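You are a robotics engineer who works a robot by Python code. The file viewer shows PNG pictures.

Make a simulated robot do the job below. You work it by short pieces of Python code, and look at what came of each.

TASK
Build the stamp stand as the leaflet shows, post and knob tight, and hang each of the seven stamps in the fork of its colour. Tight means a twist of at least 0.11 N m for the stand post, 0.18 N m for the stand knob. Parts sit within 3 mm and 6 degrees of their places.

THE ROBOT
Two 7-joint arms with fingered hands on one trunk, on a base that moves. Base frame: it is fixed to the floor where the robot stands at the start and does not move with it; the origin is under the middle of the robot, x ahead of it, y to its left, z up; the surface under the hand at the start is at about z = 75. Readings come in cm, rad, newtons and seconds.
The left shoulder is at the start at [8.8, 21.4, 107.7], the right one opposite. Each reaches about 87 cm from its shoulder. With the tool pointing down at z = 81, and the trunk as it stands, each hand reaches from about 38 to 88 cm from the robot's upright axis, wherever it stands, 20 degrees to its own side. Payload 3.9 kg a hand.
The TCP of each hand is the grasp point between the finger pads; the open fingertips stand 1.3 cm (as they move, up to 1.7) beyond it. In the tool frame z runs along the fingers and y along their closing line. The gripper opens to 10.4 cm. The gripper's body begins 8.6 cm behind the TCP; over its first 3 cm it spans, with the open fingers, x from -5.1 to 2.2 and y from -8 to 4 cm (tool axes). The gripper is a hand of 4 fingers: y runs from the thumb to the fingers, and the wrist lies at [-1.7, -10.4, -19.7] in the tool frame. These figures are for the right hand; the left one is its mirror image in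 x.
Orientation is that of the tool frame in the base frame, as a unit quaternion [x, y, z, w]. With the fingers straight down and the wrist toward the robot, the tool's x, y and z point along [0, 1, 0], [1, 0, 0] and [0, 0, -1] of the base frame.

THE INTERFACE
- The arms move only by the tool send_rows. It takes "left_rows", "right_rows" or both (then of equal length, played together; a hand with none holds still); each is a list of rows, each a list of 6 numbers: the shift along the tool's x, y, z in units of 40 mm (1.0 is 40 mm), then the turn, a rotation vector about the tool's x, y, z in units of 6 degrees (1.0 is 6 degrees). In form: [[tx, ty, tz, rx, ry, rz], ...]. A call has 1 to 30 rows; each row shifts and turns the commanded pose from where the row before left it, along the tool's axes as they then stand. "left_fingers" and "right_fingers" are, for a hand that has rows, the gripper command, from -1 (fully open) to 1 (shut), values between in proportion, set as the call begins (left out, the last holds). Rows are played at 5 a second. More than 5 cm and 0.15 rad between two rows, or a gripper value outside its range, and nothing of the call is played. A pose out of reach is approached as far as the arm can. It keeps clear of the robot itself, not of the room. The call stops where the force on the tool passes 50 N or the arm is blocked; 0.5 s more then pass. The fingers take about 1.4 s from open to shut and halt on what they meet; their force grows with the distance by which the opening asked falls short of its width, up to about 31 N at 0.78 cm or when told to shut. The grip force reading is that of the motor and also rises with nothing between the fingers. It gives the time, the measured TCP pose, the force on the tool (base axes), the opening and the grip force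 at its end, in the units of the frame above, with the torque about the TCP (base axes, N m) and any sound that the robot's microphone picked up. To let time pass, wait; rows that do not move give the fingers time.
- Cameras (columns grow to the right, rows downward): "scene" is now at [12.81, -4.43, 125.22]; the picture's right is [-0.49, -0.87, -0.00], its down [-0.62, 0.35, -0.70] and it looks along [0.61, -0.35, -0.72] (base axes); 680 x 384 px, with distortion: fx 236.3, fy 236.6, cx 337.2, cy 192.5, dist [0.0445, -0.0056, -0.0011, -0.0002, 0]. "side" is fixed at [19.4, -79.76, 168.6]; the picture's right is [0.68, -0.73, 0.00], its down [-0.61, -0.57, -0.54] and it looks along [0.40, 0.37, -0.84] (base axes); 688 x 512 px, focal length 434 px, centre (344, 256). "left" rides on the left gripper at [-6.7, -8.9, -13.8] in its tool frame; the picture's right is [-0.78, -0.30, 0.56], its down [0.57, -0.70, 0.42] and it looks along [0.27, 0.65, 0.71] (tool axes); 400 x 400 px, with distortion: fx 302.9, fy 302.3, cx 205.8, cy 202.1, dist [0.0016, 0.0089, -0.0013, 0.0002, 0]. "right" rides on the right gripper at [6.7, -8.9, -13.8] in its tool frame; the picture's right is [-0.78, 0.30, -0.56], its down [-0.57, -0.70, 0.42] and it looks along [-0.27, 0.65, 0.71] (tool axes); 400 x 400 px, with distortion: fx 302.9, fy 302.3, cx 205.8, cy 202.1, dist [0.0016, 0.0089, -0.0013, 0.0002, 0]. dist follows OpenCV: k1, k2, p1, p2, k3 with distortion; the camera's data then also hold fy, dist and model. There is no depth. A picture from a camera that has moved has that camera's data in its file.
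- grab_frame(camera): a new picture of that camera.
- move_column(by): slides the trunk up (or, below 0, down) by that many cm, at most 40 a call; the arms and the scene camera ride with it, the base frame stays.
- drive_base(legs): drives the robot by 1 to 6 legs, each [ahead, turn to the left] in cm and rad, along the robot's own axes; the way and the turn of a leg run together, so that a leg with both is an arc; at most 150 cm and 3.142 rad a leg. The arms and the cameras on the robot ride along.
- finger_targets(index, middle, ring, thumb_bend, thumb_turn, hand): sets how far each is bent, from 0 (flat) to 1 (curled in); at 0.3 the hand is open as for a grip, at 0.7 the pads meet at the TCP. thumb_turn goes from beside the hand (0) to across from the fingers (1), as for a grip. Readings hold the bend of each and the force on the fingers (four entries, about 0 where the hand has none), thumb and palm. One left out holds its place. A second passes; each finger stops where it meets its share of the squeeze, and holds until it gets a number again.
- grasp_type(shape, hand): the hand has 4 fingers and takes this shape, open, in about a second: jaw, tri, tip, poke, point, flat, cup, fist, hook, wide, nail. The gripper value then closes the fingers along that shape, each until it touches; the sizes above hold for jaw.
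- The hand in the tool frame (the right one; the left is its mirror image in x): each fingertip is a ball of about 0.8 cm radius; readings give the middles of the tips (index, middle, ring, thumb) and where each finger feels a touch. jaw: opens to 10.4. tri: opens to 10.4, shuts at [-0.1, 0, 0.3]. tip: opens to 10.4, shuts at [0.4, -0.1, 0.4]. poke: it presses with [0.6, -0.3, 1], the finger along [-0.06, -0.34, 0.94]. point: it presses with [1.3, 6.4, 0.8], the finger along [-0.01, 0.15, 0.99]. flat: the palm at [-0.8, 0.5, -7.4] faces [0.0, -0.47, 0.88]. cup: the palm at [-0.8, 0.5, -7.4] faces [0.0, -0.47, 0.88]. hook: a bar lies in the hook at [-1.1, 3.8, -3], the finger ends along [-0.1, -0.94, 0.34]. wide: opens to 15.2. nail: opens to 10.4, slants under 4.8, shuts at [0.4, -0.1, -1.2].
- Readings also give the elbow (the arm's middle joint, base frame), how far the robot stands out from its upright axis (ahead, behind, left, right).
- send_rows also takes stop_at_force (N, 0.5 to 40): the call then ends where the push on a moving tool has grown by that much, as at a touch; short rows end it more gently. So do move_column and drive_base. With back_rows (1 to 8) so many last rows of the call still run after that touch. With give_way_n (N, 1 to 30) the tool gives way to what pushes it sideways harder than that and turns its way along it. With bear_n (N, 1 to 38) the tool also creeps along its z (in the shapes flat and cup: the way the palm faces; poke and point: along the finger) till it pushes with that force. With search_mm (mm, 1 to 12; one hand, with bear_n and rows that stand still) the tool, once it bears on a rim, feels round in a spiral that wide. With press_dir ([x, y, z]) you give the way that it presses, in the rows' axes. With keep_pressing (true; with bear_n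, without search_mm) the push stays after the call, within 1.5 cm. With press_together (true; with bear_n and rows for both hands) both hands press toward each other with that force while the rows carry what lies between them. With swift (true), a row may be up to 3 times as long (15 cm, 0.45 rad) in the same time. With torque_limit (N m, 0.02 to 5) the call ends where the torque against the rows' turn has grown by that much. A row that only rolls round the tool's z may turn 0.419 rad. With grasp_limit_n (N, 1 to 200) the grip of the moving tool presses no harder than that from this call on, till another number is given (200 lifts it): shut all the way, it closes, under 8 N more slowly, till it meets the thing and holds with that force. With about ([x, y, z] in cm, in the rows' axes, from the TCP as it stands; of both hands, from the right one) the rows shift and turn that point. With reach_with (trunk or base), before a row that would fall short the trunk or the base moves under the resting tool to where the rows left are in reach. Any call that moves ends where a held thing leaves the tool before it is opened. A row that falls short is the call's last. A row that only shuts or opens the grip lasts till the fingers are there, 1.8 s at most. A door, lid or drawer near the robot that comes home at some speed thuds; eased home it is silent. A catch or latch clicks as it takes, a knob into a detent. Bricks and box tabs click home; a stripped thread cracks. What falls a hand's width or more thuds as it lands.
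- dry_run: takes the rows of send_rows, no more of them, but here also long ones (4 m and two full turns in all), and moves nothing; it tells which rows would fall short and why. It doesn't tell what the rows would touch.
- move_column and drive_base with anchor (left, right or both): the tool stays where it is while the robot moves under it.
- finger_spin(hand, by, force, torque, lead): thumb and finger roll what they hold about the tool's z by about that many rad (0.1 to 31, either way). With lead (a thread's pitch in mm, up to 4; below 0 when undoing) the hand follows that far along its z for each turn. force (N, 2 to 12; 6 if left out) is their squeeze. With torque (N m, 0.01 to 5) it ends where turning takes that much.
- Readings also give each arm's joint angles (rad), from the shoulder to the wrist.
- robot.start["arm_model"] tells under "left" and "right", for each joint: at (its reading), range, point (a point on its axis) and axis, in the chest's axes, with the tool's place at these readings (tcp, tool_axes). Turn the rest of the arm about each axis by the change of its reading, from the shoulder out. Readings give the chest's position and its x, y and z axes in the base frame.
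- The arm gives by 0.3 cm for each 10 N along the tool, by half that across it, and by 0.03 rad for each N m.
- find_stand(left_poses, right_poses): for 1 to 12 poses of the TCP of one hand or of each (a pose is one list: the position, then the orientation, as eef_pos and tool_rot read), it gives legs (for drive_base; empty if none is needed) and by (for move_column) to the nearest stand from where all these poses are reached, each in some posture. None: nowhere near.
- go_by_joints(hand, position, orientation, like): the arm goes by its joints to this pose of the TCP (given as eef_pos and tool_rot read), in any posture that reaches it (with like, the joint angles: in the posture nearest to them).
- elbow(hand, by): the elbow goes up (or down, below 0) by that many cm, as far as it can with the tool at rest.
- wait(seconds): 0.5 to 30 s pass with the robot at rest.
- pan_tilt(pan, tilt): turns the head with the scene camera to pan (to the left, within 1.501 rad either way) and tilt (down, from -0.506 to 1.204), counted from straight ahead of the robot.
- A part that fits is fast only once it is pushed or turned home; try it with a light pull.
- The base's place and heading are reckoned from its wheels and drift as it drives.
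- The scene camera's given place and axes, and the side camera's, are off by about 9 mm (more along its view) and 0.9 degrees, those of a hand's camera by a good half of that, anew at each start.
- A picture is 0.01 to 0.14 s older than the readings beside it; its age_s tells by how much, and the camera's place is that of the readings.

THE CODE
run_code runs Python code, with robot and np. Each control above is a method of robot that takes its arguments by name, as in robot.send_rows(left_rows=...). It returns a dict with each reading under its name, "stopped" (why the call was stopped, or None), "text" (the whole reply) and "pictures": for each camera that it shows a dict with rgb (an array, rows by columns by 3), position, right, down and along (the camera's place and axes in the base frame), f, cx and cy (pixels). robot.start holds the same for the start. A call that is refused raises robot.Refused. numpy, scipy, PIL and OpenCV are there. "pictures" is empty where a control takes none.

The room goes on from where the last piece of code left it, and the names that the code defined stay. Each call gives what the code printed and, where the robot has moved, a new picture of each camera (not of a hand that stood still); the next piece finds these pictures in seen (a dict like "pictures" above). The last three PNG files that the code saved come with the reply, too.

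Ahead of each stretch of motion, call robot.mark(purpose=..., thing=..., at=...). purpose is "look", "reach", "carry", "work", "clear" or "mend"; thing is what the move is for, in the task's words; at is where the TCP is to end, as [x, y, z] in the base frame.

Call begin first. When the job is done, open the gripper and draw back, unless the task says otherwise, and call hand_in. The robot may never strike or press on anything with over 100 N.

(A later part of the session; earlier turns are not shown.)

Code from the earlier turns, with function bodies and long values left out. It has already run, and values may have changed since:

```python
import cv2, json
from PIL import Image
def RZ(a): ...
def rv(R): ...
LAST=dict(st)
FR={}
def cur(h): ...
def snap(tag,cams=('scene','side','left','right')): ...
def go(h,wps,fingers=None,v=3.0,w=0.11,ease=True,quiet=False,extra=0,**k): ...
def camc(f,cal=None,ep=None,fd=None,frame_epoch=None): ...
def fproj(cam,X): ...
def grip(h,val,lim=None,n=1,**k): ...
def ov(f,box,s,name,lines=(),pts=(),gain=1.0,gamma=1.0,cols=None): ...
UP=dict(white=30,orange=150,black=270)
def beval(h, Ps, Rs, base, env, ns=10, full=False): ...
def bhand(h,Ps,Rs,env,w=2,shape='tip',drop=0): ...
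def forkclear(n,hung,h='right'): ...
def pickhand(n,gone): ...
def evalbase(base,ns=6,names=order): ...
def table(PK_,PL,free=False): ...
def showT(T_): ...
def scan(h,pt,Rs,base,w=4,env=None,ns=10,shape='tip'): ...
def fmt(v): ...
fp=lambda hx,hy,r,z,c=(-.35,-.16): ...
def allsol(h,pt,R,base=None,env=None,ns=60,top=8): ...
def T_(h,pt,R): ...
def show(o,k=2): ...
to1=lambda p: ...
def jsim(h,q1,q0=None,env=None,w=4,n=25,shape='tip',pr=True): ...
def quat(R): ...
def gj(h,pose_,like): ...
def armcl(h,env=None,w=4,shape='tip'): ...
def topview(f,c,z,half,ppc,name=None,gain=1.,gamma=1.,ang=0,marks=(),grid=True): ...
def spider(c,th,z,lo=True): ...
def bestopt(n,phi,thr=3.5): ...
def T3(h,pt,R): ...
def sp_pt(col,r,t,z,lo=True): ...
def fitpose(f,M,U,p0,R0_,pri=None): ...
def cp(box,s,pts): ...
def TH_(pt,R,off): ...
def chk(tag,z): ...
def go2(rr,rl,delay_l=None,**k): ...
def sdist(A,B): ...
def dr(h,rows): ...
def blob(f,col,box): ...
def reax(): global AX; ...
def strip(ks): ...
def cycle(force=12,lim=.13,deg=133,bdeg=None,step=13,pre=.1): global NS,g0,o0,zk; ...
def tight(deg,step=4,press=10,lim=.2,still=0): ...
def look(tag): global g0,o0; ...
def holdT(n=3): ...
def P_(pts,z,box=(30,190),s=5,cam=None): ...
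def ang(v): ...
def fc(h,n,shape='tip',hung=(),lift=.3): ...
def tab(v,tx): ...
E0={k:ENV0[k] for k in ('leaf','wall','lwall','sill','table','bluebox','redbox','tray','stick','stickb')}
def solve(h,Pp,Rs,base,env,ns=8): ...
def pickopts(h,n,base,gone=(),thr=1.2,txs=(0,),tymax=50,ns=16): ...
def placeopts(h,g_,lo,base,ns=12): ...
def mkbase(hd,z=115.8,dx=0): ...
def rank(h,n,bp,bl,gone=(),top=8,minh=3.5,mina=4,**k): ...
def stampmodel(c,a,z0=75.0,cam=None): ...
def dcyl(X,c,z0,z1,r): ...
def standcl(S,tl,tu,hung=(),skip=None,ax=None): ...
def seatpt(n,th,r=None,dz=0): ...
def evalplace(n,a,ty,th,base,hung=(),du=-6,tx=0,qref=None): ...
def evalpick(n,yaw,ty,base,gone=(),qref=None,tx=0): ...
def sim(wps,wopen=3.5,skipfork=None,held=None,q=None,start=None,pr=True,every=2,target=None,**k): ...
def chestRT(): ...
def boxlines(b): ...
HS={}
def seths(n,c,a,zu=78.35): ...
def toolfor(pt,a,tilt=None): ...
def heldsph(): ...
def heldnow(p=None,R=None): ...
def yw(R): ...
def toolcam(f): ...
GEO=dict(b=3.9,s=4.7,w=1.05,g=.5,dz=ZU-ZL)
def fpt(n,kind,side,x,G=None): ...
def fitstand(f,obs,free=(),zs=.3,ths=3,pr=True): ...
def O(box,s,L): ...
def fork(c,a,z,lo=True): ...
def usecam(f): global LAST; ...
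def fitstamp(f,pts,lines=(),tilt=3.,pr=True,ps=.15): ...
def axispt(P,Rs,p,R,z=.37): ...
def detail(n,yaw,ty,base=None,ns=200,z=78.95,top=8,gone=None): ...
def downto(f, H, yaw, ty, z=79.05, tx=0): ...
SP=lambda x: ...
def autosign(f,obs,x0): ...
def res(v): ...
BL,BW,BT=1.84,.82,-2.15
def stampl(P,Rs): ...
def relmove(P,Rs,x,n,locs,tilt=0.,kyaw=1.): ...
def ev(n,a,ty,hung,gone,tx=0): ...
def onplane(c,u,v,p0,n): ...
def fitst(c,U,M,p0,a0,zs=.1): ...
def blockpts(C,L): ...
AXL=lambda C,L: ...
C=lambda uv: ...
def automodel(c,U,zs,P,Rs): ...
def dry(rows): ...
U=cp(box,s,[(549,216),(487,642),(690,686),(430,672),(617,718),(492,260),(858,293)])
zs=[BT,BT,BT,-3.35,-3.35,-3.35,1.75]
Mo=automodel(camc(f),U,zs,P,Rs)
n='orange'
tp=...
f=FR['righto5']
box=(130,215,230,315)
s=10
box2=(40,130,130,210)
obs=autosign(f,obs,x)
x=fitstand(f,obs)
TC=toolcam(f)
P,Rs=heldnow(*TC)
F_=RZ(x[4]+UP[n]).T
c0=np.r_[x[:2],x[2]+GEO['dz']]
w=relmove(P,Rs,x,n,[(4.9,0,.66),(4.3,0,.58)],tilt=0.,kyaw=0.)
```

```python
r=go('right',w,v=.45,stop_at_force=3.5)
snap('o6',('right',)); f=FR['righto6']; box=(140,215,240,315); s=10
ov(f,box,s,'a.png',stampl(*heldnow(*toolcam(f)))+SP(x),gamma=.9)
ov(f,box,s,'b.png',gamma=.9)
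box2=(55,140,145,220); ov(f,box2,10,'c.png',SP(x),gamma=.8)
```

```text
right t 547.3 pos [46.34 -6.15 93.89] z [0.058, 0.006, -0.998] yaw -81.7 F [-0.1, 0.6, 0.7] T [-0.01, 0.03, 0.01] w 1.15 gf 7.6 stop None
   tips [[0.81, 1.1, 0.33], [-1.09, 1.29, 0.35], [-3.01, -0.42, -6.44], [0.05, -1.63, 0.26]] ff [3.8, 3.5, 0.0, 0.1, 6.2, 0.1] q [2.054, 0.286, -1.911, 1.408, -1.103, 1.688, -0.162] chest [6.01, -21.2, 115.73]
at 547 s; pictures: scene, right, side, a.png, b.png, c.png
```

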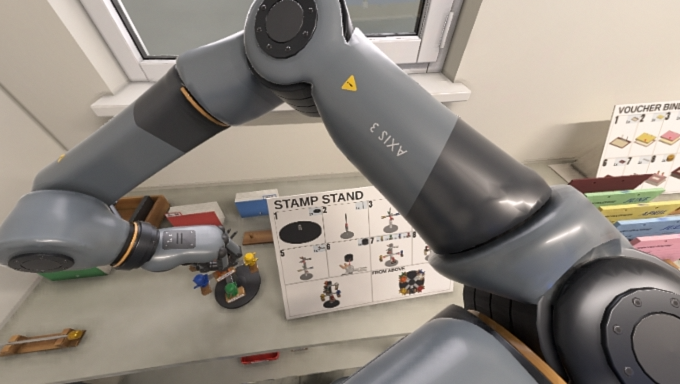

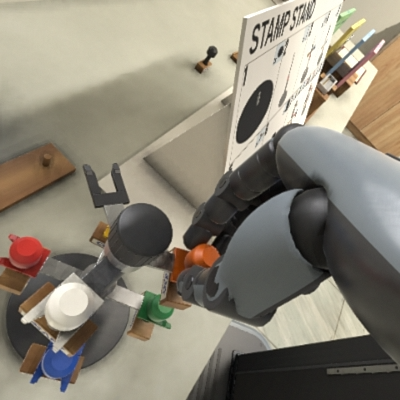

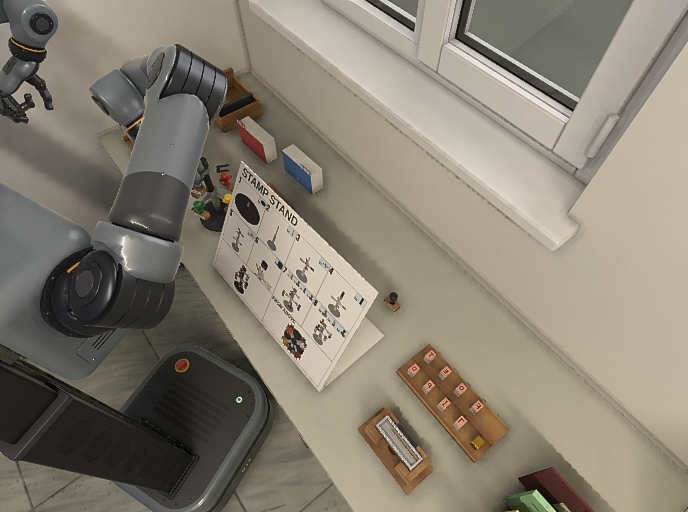

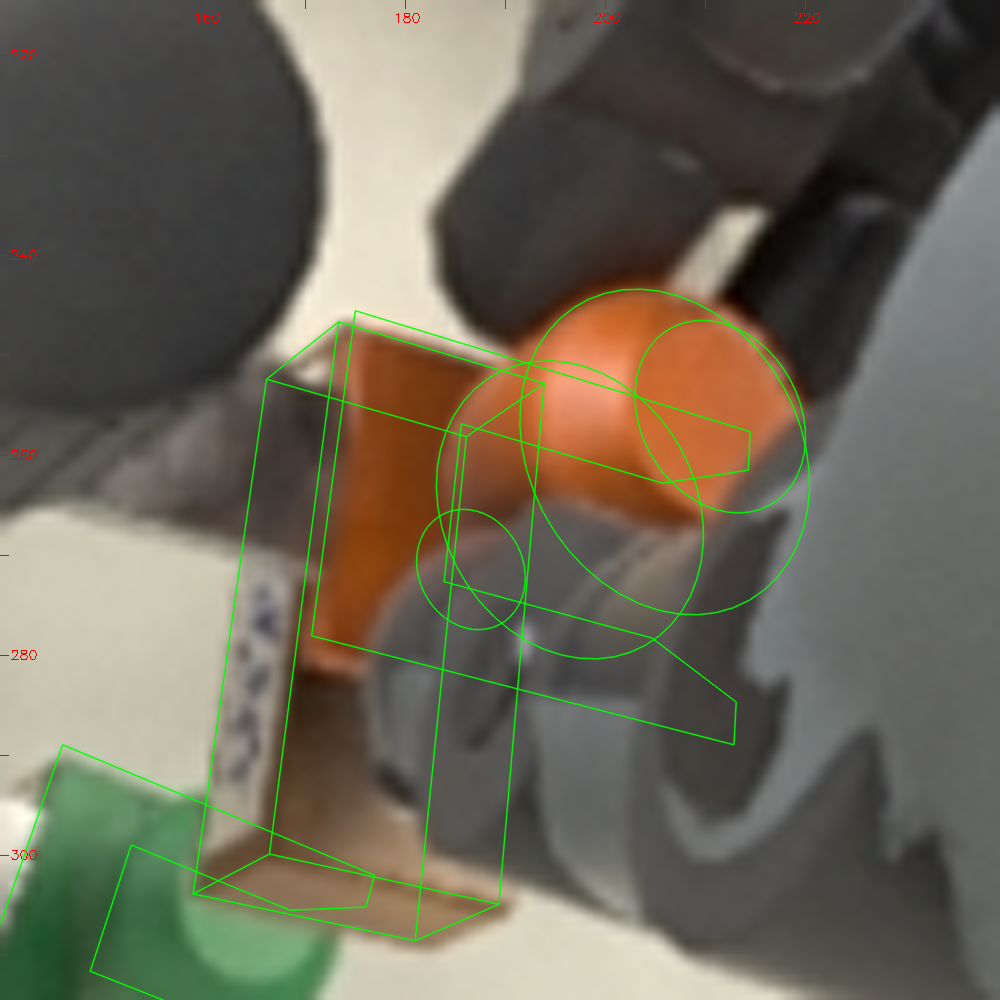

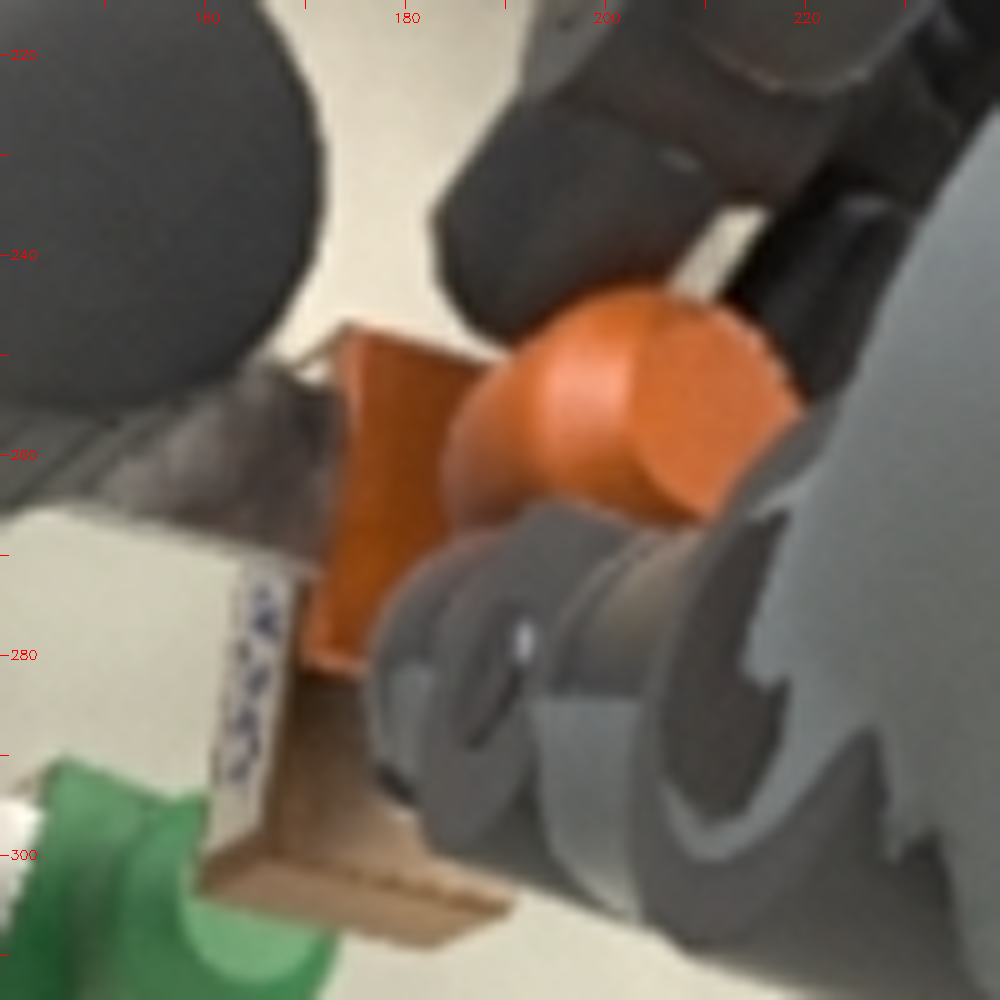

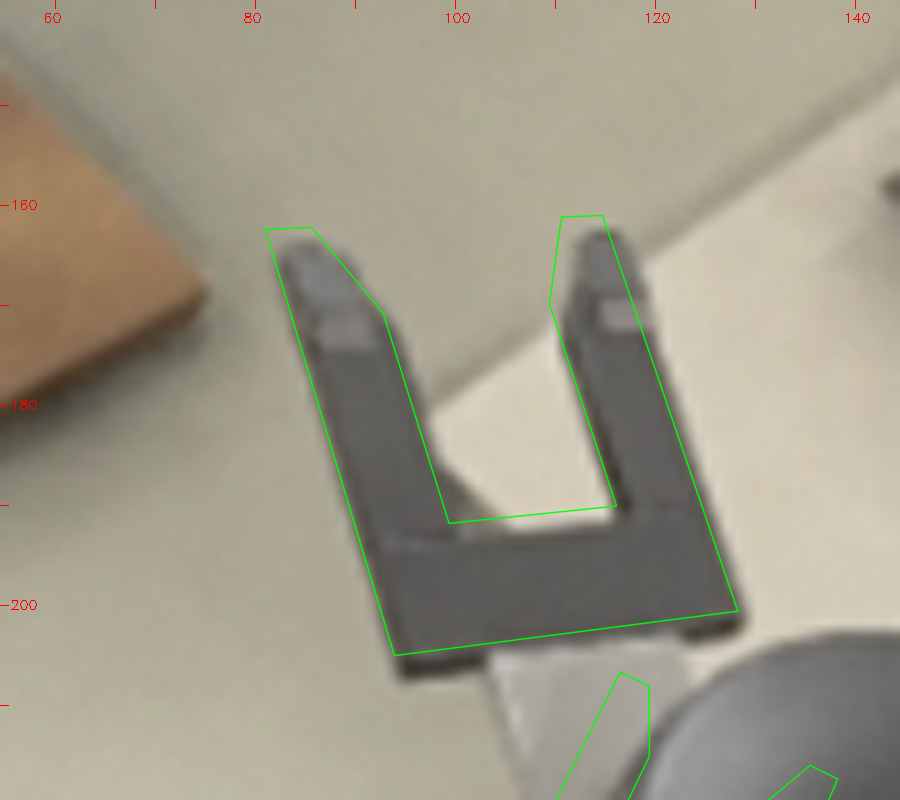

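```python
obs=O(box,s,[('orange','b',1,(343,333)),('orange','b',1,(302,664)),('green','b',1,(58,760))])+O(box2,10,[('black','b',1,(400,668)),('black','b',1,(743,620)),('black','sg',1,(458,538)),('black','sg',1,(628,518)),('black','s',1,(368,542))])
obs=autosign(f,obs,x); x6=fitstand(f,obs)
box3=(0,220,130,400); ov(f,box3,6,'a.png',SP(x6),gamma=.8); ov(f,box3,6,'b.png',gamma=.8)
TC=toolcam(f); P,Rs=heldnow(*TC)
F_=RZ(x6[4]+UP[n]).T; c0=np.r_[x6[:2],x6[2]+GEO['dz']]
print('head',(F_@(P-c0)).round(2),'axis',(F_@Rs[:,2]).round(3),'long',(F_@Rs[:,0]).round(3))
```

```text
x [50.02 -4.29 84.54 58.87 52.38] sd [0.01 0.04 0.07 0.63 0.26] res [ 0.8  0.2 -0.3 -0.4 -0.1 -0.  -0.  -0.3  0.1  0.7 -0.  -0.3 -0.3  0.2 -0.2  0. ]
head [4.36 0.07 0.71] axis [ 0.01 -0.    1.  ] long [ 0.03 -1.   -0.  ]
at 547 s; pictures: a.png, b.png
```

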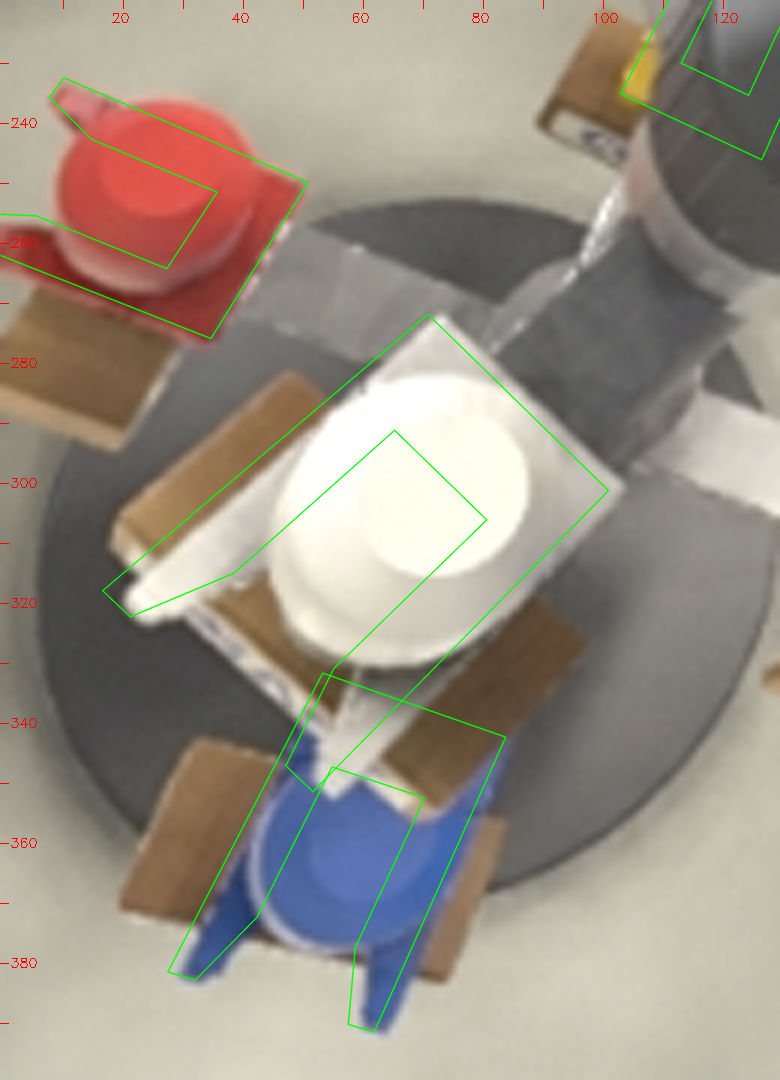

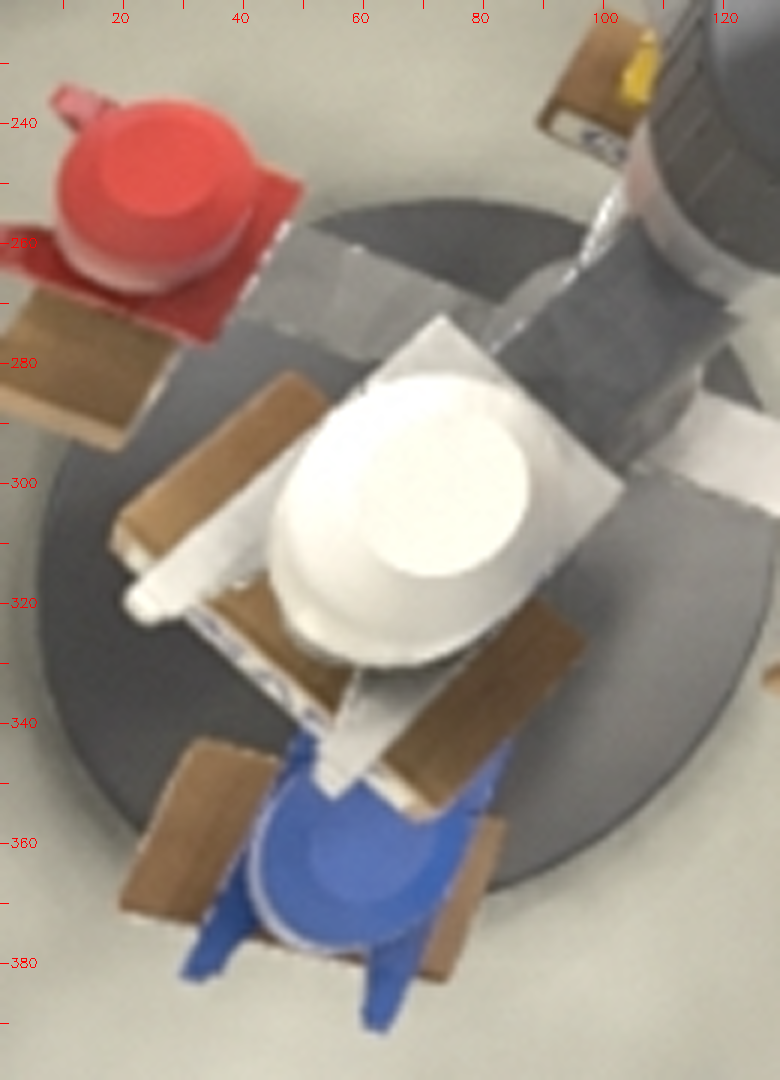

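```python
obs6=obs+autosign(f,O(box3,6,[('white','b',1,(442,315)),('white','b',1,(624,487)),('red','b',1,(305,184)),('red','b',1,(212,340))]),x6)
x6=fitstand(f,obs6,ths=10)
f5=FR['righto5']; box5=(0,230,130,400); ov(f5,box5,6,'a.png',gamma=.8); ov(f5,box5,6,'b.png',SP(x),gamma=.8)
```

```text
x [49.99 -4.34 84.49 59.4  52.98] sd [0.01 0.02 0.05 0.31 0.18] res [ 1.1 -0.4  0.4 -1.2  0.3 -0.7  0.2 -0.   0.1  0.7  0.  -0.1 -0.3  0.3 -0.1  0.3 -1.1  0.2 -1.2  0.5  0.8  0.   0.5  0.1]
at 547 s; pictures: a.png, b.png
```

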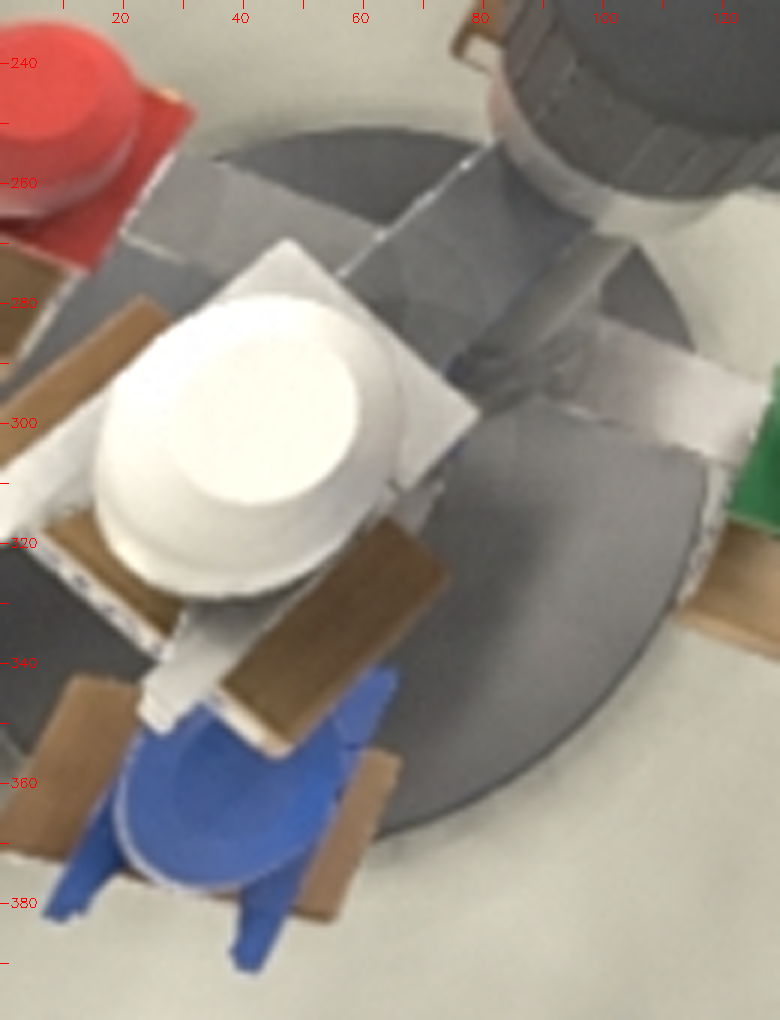

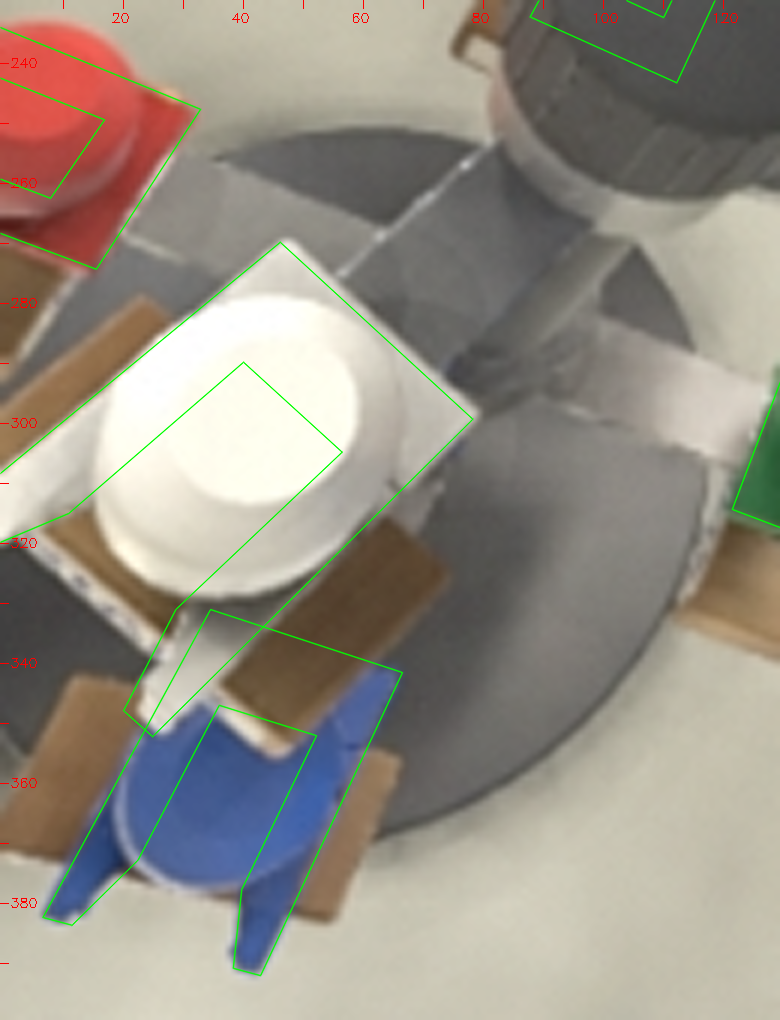

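```python
b_=(130,215,230,315); b2_=(40,130,130,210)
obs5=O(b_,10,[('orange','b',1,(270,288)),('orange','b',1,(215,624)),('orange','s',1,(396,327)),('orange','s',1,(349,654)),('orange','sg',1,(385,400)),('orange','sg',1,(361,566)),('green','b',1,(18,738))])+O(b2_,10,[('black','b',1,(326,722)),('black','b',1,(690,676)),('black','sg',1,(388,589)),('black','sg',1,(566,571)),('black','s',1,(293,600))])+O(box5,6,[('white','b',1,(288,238)),('white','b',1,(481,413)),('red','b',1,(197,107)),('red','b',1,(92,270)),('blue','b',1,(400,670)),('green','b',1,(727,511))])
obs5=autosign(f5,obs5,x); x5=fitstand(f5,obs5,ths=10)
x5=fitstand(f5,obs5,ths=10,free=('dz','d'))
x6b=fitstand(f,obs6,ths=10,free=('dz','d'))
```

```text
x [50.05 -4.36 84.6  59.35 53.81] sd [0.01 0.02 0.03 0.22 0.14] res [ 0.4 -0.1  0.3 -0.6 -0.2 -0.4 -0.2 -0.3 -0.2  0.3 -0.1 -0.3  0.2 -0.2 -0.   0.1  0.3  0.3  0.  -0.1  0.1  0.  -0.3 -0.2 -1.1  0.6 -1.2  0.8  0.9  0.2  1.
 -0.4  0.4  0.2  0.8 -0.3]
x [50.04 -4.32 84.62 59.36 53.79  7.76  1.01] sd [0.01 0.03 0.09 0.22 0.14 0.06 0.01] res [ 0.3 -0.3  0.1 -0.6 -0.2 -0.6 -0.3 -0.4 -0.3  0.1 -0.2 -0.4  0.   0.2  0.1  0.2  0.6  0.4  0.2 -0.   0.4  0.1 -0.2 -0.2 -0.7  0.1 -0.7  0.5  0.5  0.5  0.5
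 -0.   0.1  0.7  0.7  0.1]
x [50.   -4.26 84.59 59.07 53.    7.76  1.02] sd [0.01 0.04 0.11 0.33 0.18 0.07 0.02] res [ 0.9 -0.8  0.1 -1.2  0.2  0.   0.2  0.2  0.4  0.8  0.1 -0.  -0.1  0.4 -0.2  0.4 -0.8 -0.3 -0.6  0.2  0.4  0.1 -0.2  0.2]
at 547 s; pictures: none, as the robot has not moved
```

```python
robot.mark(purpose='clear',thing='orange stamp',at=[float(a) for a in cur('right')[0]+[0,0,3]])
r=grip('right',.5,n=3)
snap('o7',('right',)); f=FR['righto7']
c0=np.r_[x5[:2],x5[2]+GEO['dz']]; phi=x5[4]+UP['orange']
ov(f,box,s,'a.png',stampl(c0+RZ(phi)@np.array([4.3,0,0]),RZ(phi-90))+SP(x5),gamma=.9)
ov(f,box,s,'b.png',gamma=.9)
ov(f,box2,10,'c.png',gamma=.8)
```

```text
right t 548.8 pos [46.34 -6.14 93.9 ] z [0.058, 0.006, -0.998] yaw -81.7 F [0.3, 0.6, -0.2] T [-0.04, -0.02, 0.01] w 2.59 gf 0.0 stop None
   tips [[0.89, 2.03, 0.5], [-1.06, 2.18, 0.44], [-3.03, -0.67, -5.37], [0.05, -2.25, 0.3]] ff [0.0, 0.1, 0.0, 0.0, 0.0, 0.1] q [2.054, 0.286, -1.911, 1.408, -1.103, 1.688, -0.161] chest [6.01, -21.19, 115.73]
at 549 s; pictures: scene, right, side, a.png, b.png, c.png
```

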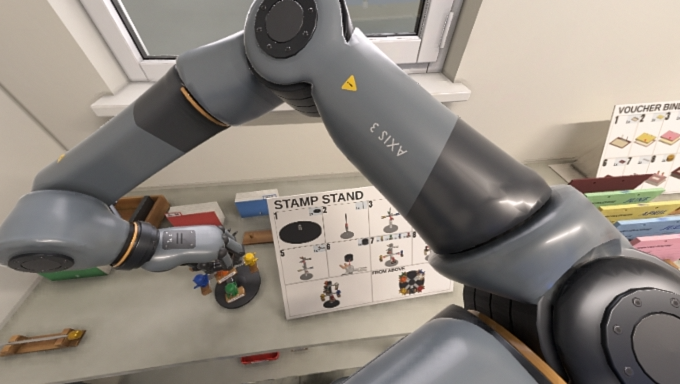

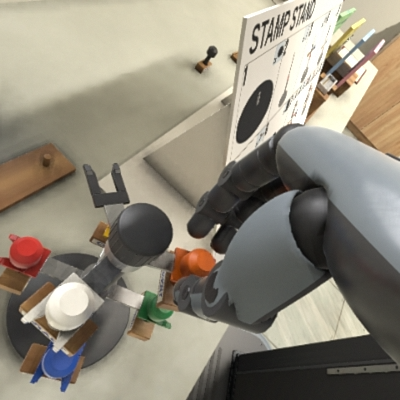

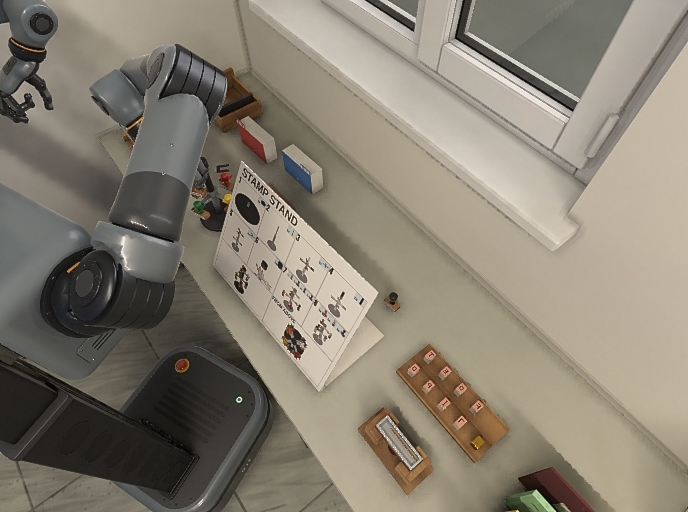

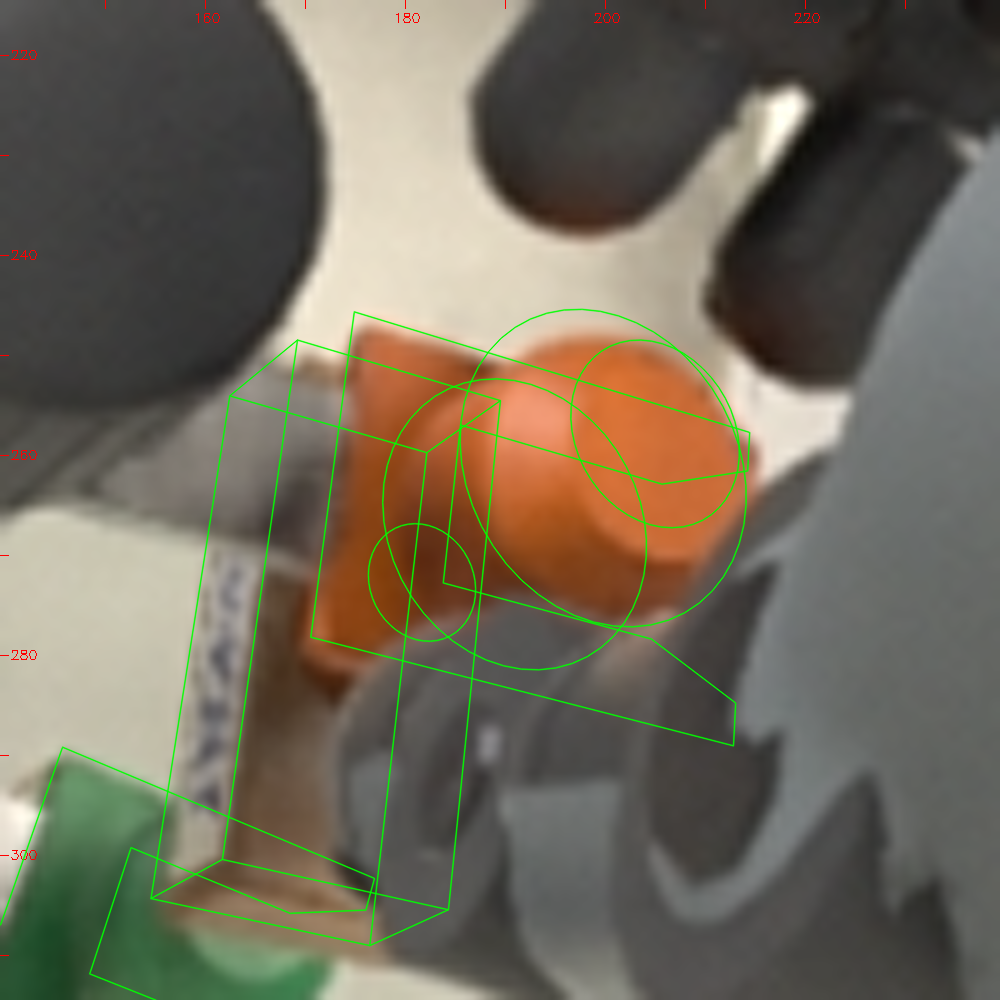

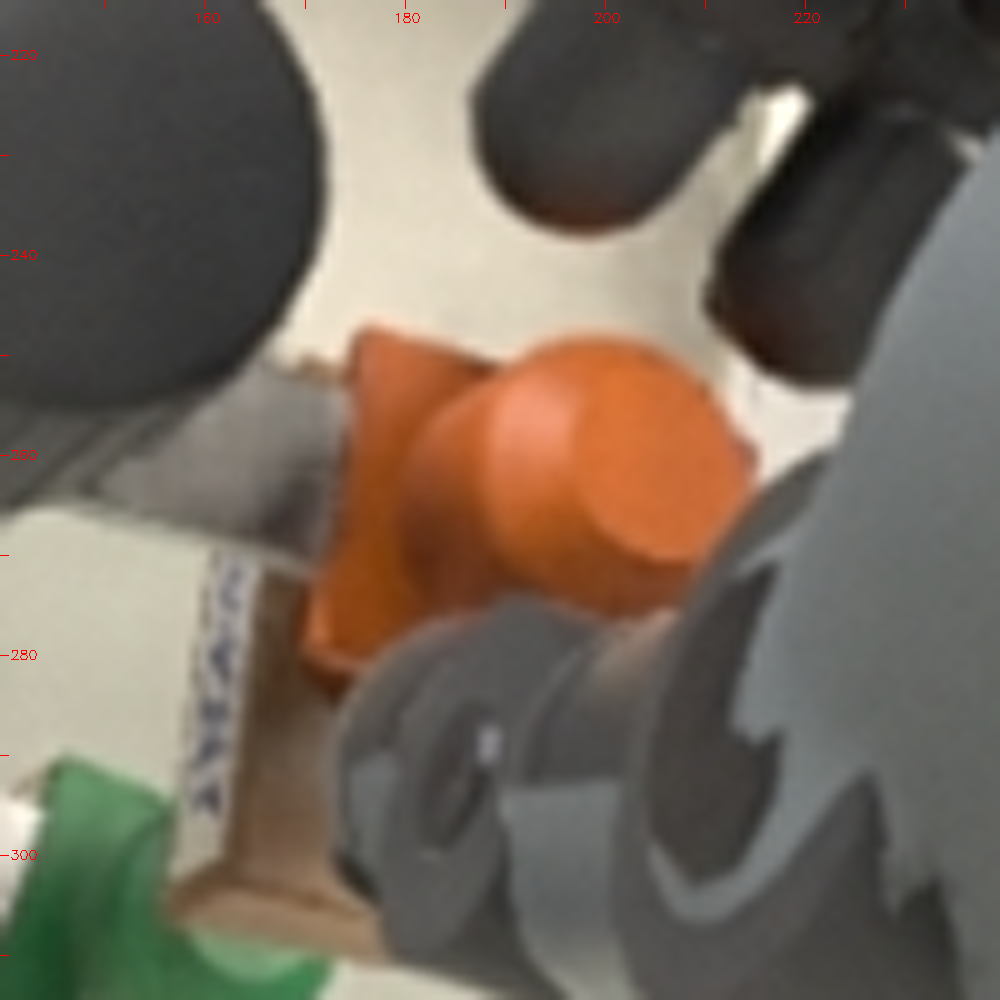

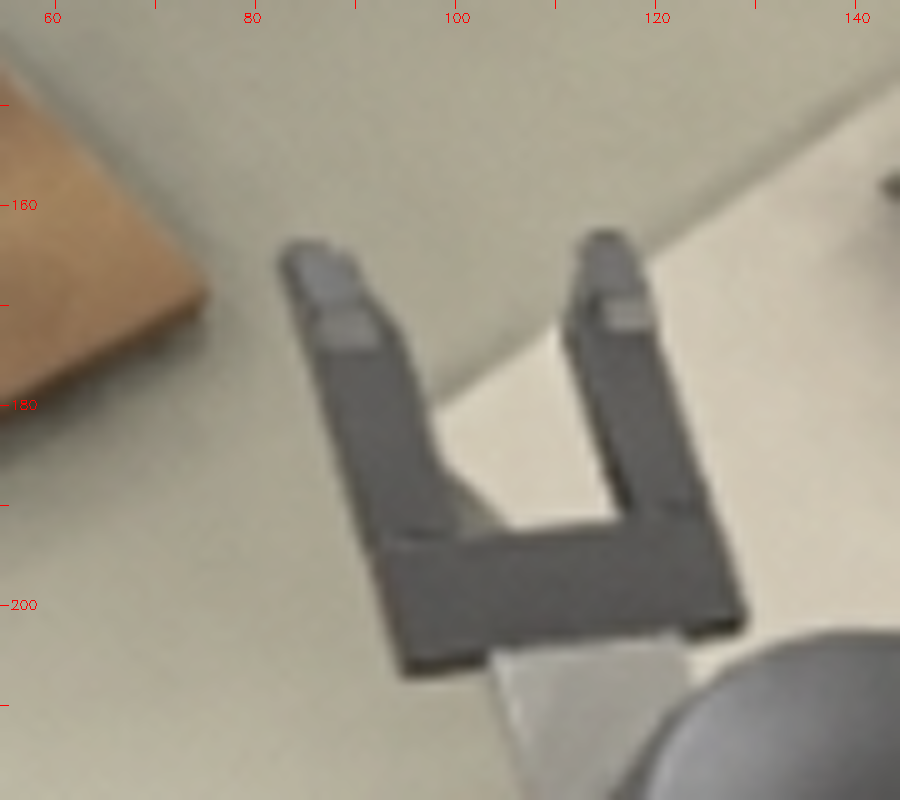

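```python
def topv(f,z,c,half=8,ppc=60,gamma=.8):
    cam=camc(f); g=(np.arange(2*half*ppc)+.5)/ppc-half
    X,Y=np.meshgrid(g,-g); Pp=np.c_[X.ravel()+c[0],Y.ravel()+c[1],np.full(X.size,z)]
    uv=fproj(cam,Pp).astype(np.float32).reshape(len(g),len(g),2)
    im=cv2.remap(np.ascontiguousarray(cam['rgb']),uv[...,0],uv[...,1],cv2.INTER_CUBIC)
    return ((im/255.)**gamma*255).astype(np.uint8)
obs7=O(box,s,[('orange','b',1,(361,325)),('orange','b',1,(303,660)),('green','b',1,(58,758))])+O(box2,10,[('black','b',1,(402,666)),('black','b',1,(744,618)),('black','sg',1,(458,537)),('black','sg',1,(632,517)),('black','s',1,(370,542)),('black','s',1,(706,506))])+O(box3,6,[('white','b',1,(442,315)),('white','b',1,(624,487)),('red','b',1,(305,184)),('red','b',1,(212,340))])
obs7=autosign(f,obs7,x5); x7=fitstand(f,obs7,ths=10,free=('dz','d')); x7=fitstand(f,obs7,ths=10)
A=topv(f5,x5[2]+7.72,x5[:2]); B=topv(f,x7[2]+7.72,x7[:2])
Image.fromarray(np.hstack([A,B])).save('a.png')
A=topv(f5,x5[2],x5[:2]); B=topv(f,x7[2],x7[:2])
Image.fromarray(np.hstack([A,B])).save('b.png')
```

```text
x [50.   -4.26 84.6  59.17 53.12  7.79  1.01] sd [0.01 0.04 0.11 0.33 0.17 0.07 0.02] res [-0.4 -0.3  0.6 -1.   0.4  0.1  0.1  0.   0.5  0.6  0.1 -0.3 -0.4  0.1 -0.3  0.1  0.5  0.4 -0.7 -0.2 -0.3  0.3  0.5  0.2 -0.1  0.3]
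x [49.99 -4.32 84.57 59.52 53.08] sd [0.01 0.02 0.04 0.31 0.17] res [-0.3  0.1  0.8 -0.9  0.7 -0.7  0.1 -0.1  0.2  0.5  0.1 -0.4 -0.6  0.  -0.2  0.   0.3  0.3 -1.   0.2 -0.8  0.5  0.9 -0.   0.5  0.2]
at 549 s; pictures: a.png, b.png
```

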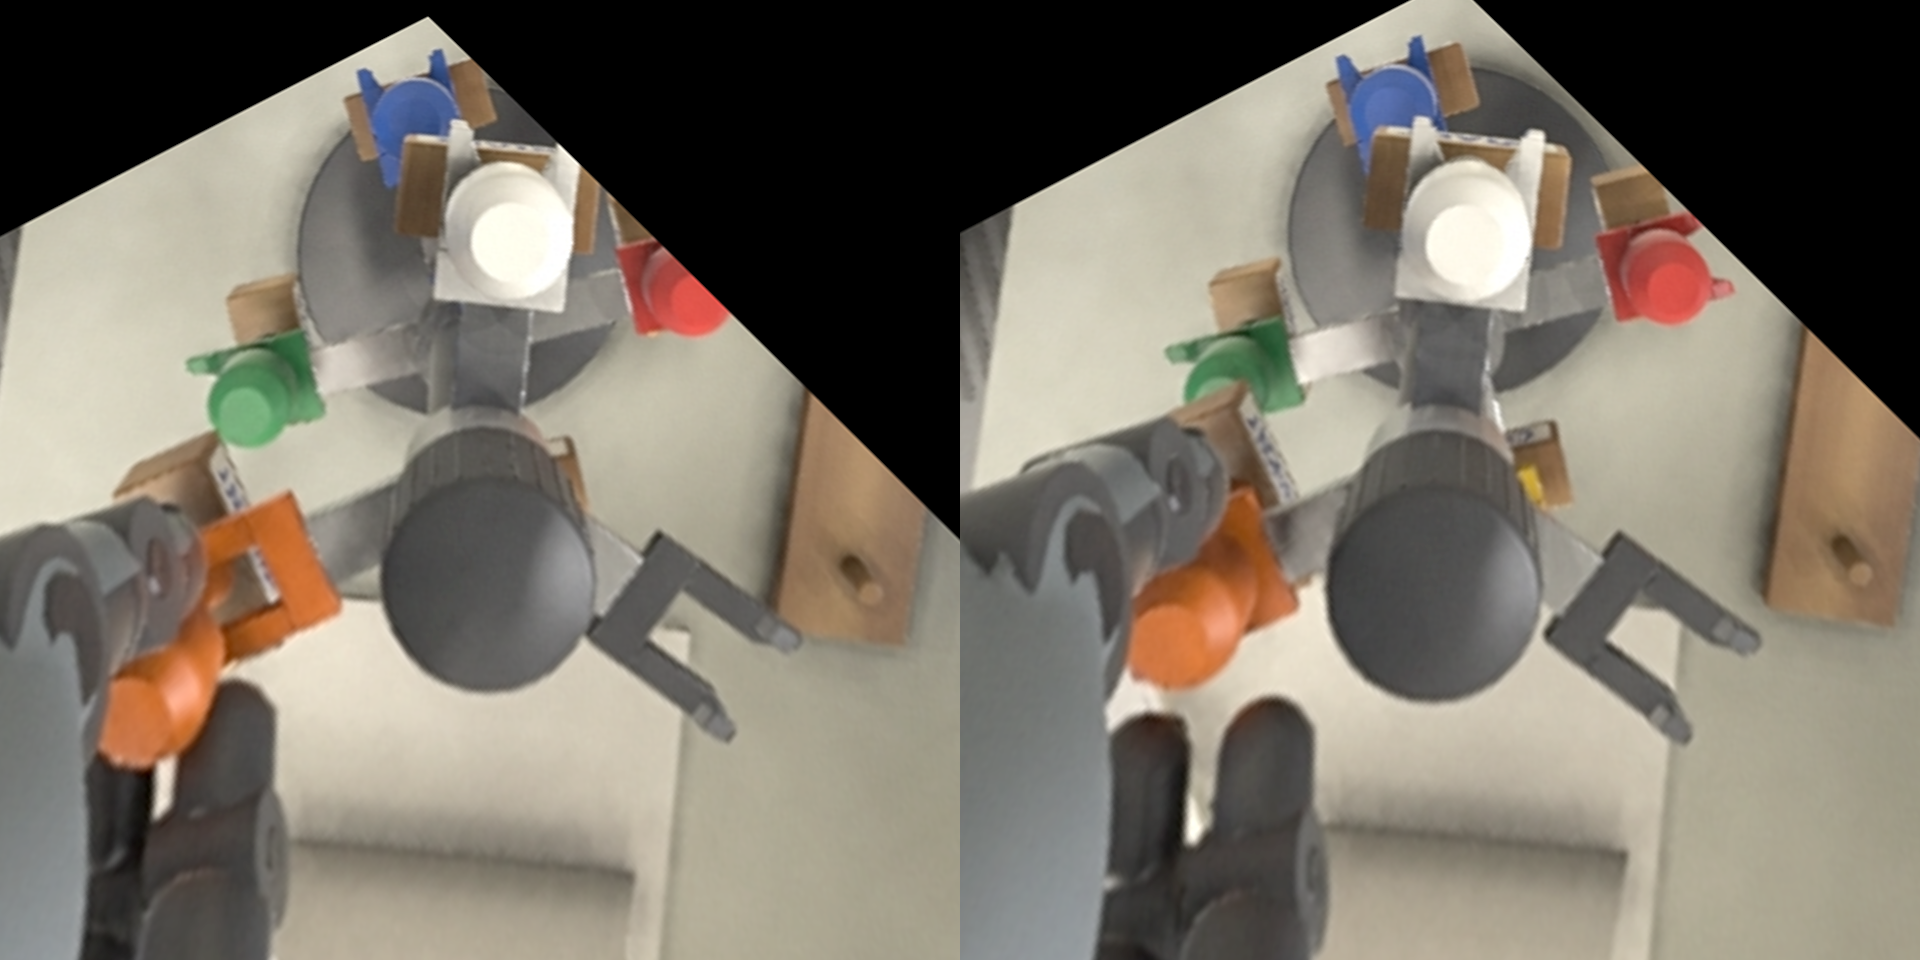

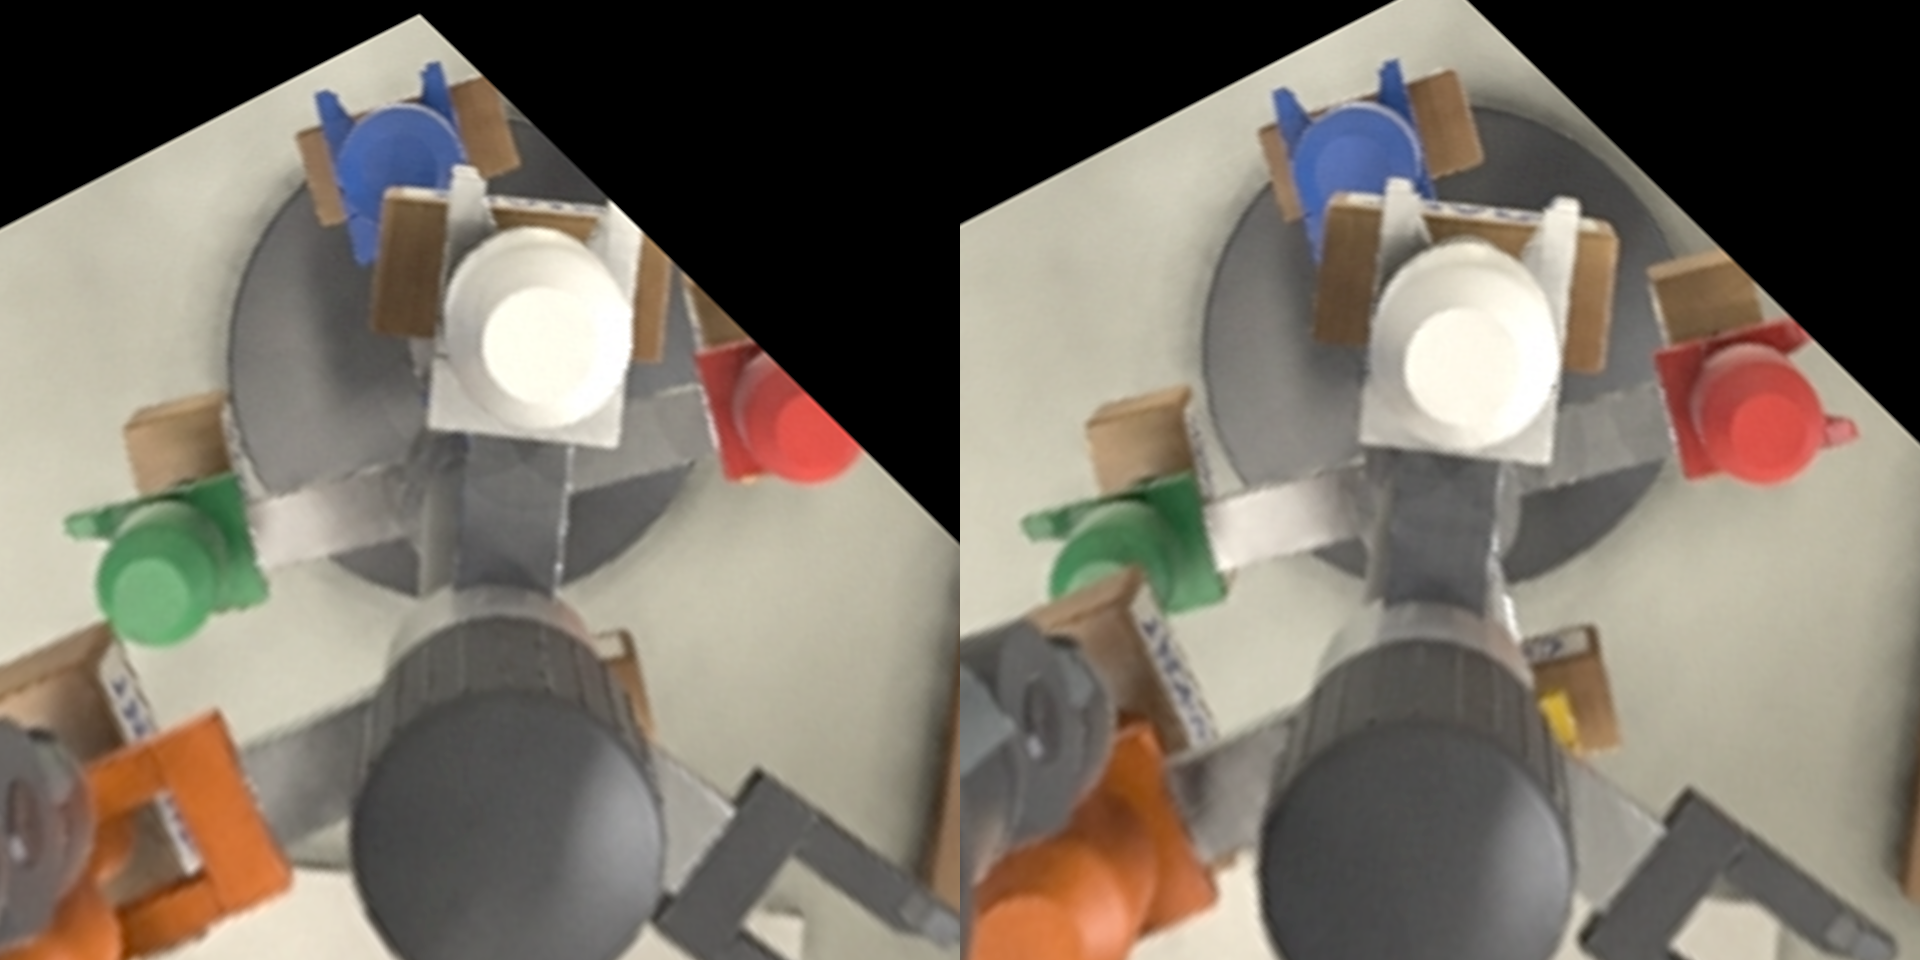

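```python
c_,R_,h_=E0['leaf']
def leafview(f,u0,u1,v0,v1,ppc=50):
    cam=camc(f); U_,V_=np.meshgrid(np.arange(u0,u1,1/ppc),np.arange(v0,v1,1/ppc))
    Pp=c_+U_.ravel()[:,None]*R_[:,0]+V_.ravel()[:,None]*R_[:,1]
    uv=fproj(cam,Pp).astype(np.float32).reshape(*U_.shape,2)
    return cv2.remap(np.ascontiguousarray(cam['rgb']),uv[...,0],uv[...,1],cv2.INTER_CUBIC)
# which stored picture shows the FROM ABOVE panel best
sc=[]
for k,f_ in FR.items():
    try:
        cam=camc(f_); Pp=np.array([c_+u_*R_[:,0]+v_*R_[:,1] for u_,v_ in ((7,7),(14,7),(14,14),(7,14))])
        if ((Pp-np.array(cam['position']))@np.array(cam['along'])).min()<5: continue
        if (np.array(cam['position'])-c_)@R_[:,2]>0: continue
        uv=fproj(cam,Pp); H_,W_=cam['rgb'].shape[:2]
        if uv.min()<0 or uv[:,0].max()>W_ or uv[:,1].max()>H_: continue
        sc.append((cv2.contourArea(uv.astype(np.float32)),k))
    except Exception as e: pass
sc.sort(reverse=True); print(sc[:30])
Image.fromarray(np.vstack([np.hstack([leafview(FR[k],-22,22,-16,16,14) for _,k in sc[i:i+3]]) for i in (0,3,6)])).save('a.png')
```

```text
[(657.3203407758847, 'sceneo1'), (654.4930408895016, 'sceneo0'), (654.1624055700377, 'scenew3'), (653.3343685171567, 'sceneo4'), (649.9258397445083, 'scenet2'), (647.7774386131205, 'scenew1'), (647.5495091490448, 'scenew2'), (647.30869347509, 'scenec0'), (646.7765834080055, 'sceneb3'), (646.6659852834418, 'scenew0'), (646.5296739377081, 'scenet0'), (646.1076176189817, 'sceneg0'), (645.9595593004487, 'scenet3'), (645.9130103881471, 'scenev1'), (645.3848868645728, 'scenet4'), (644.1540182046592, 'sceney3'), (644.0930111394264, 'sceney5'), (644.0757397366688, 'sceney4'), (643.8831335697323, 'sceney0'), (642.3440468804911, 'sceneg3'), (641.383279316593, 'scener3'), (633.4523996808566, 'sidey3'),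 (633.4523996808566, 'sidey0'), (633.4523996808566, 'sidew4'), (633.4523996808566, 'sidew3'), (633.4523996808566, 'sidew0'), (633.4523996808566, 'sidev1'), (633.4523996808566, 'sidev0'), (633.4523996808566, 'sideu3'), (633.4523996808566, 'sider3')]
at 549 s; pictures: a.png
```

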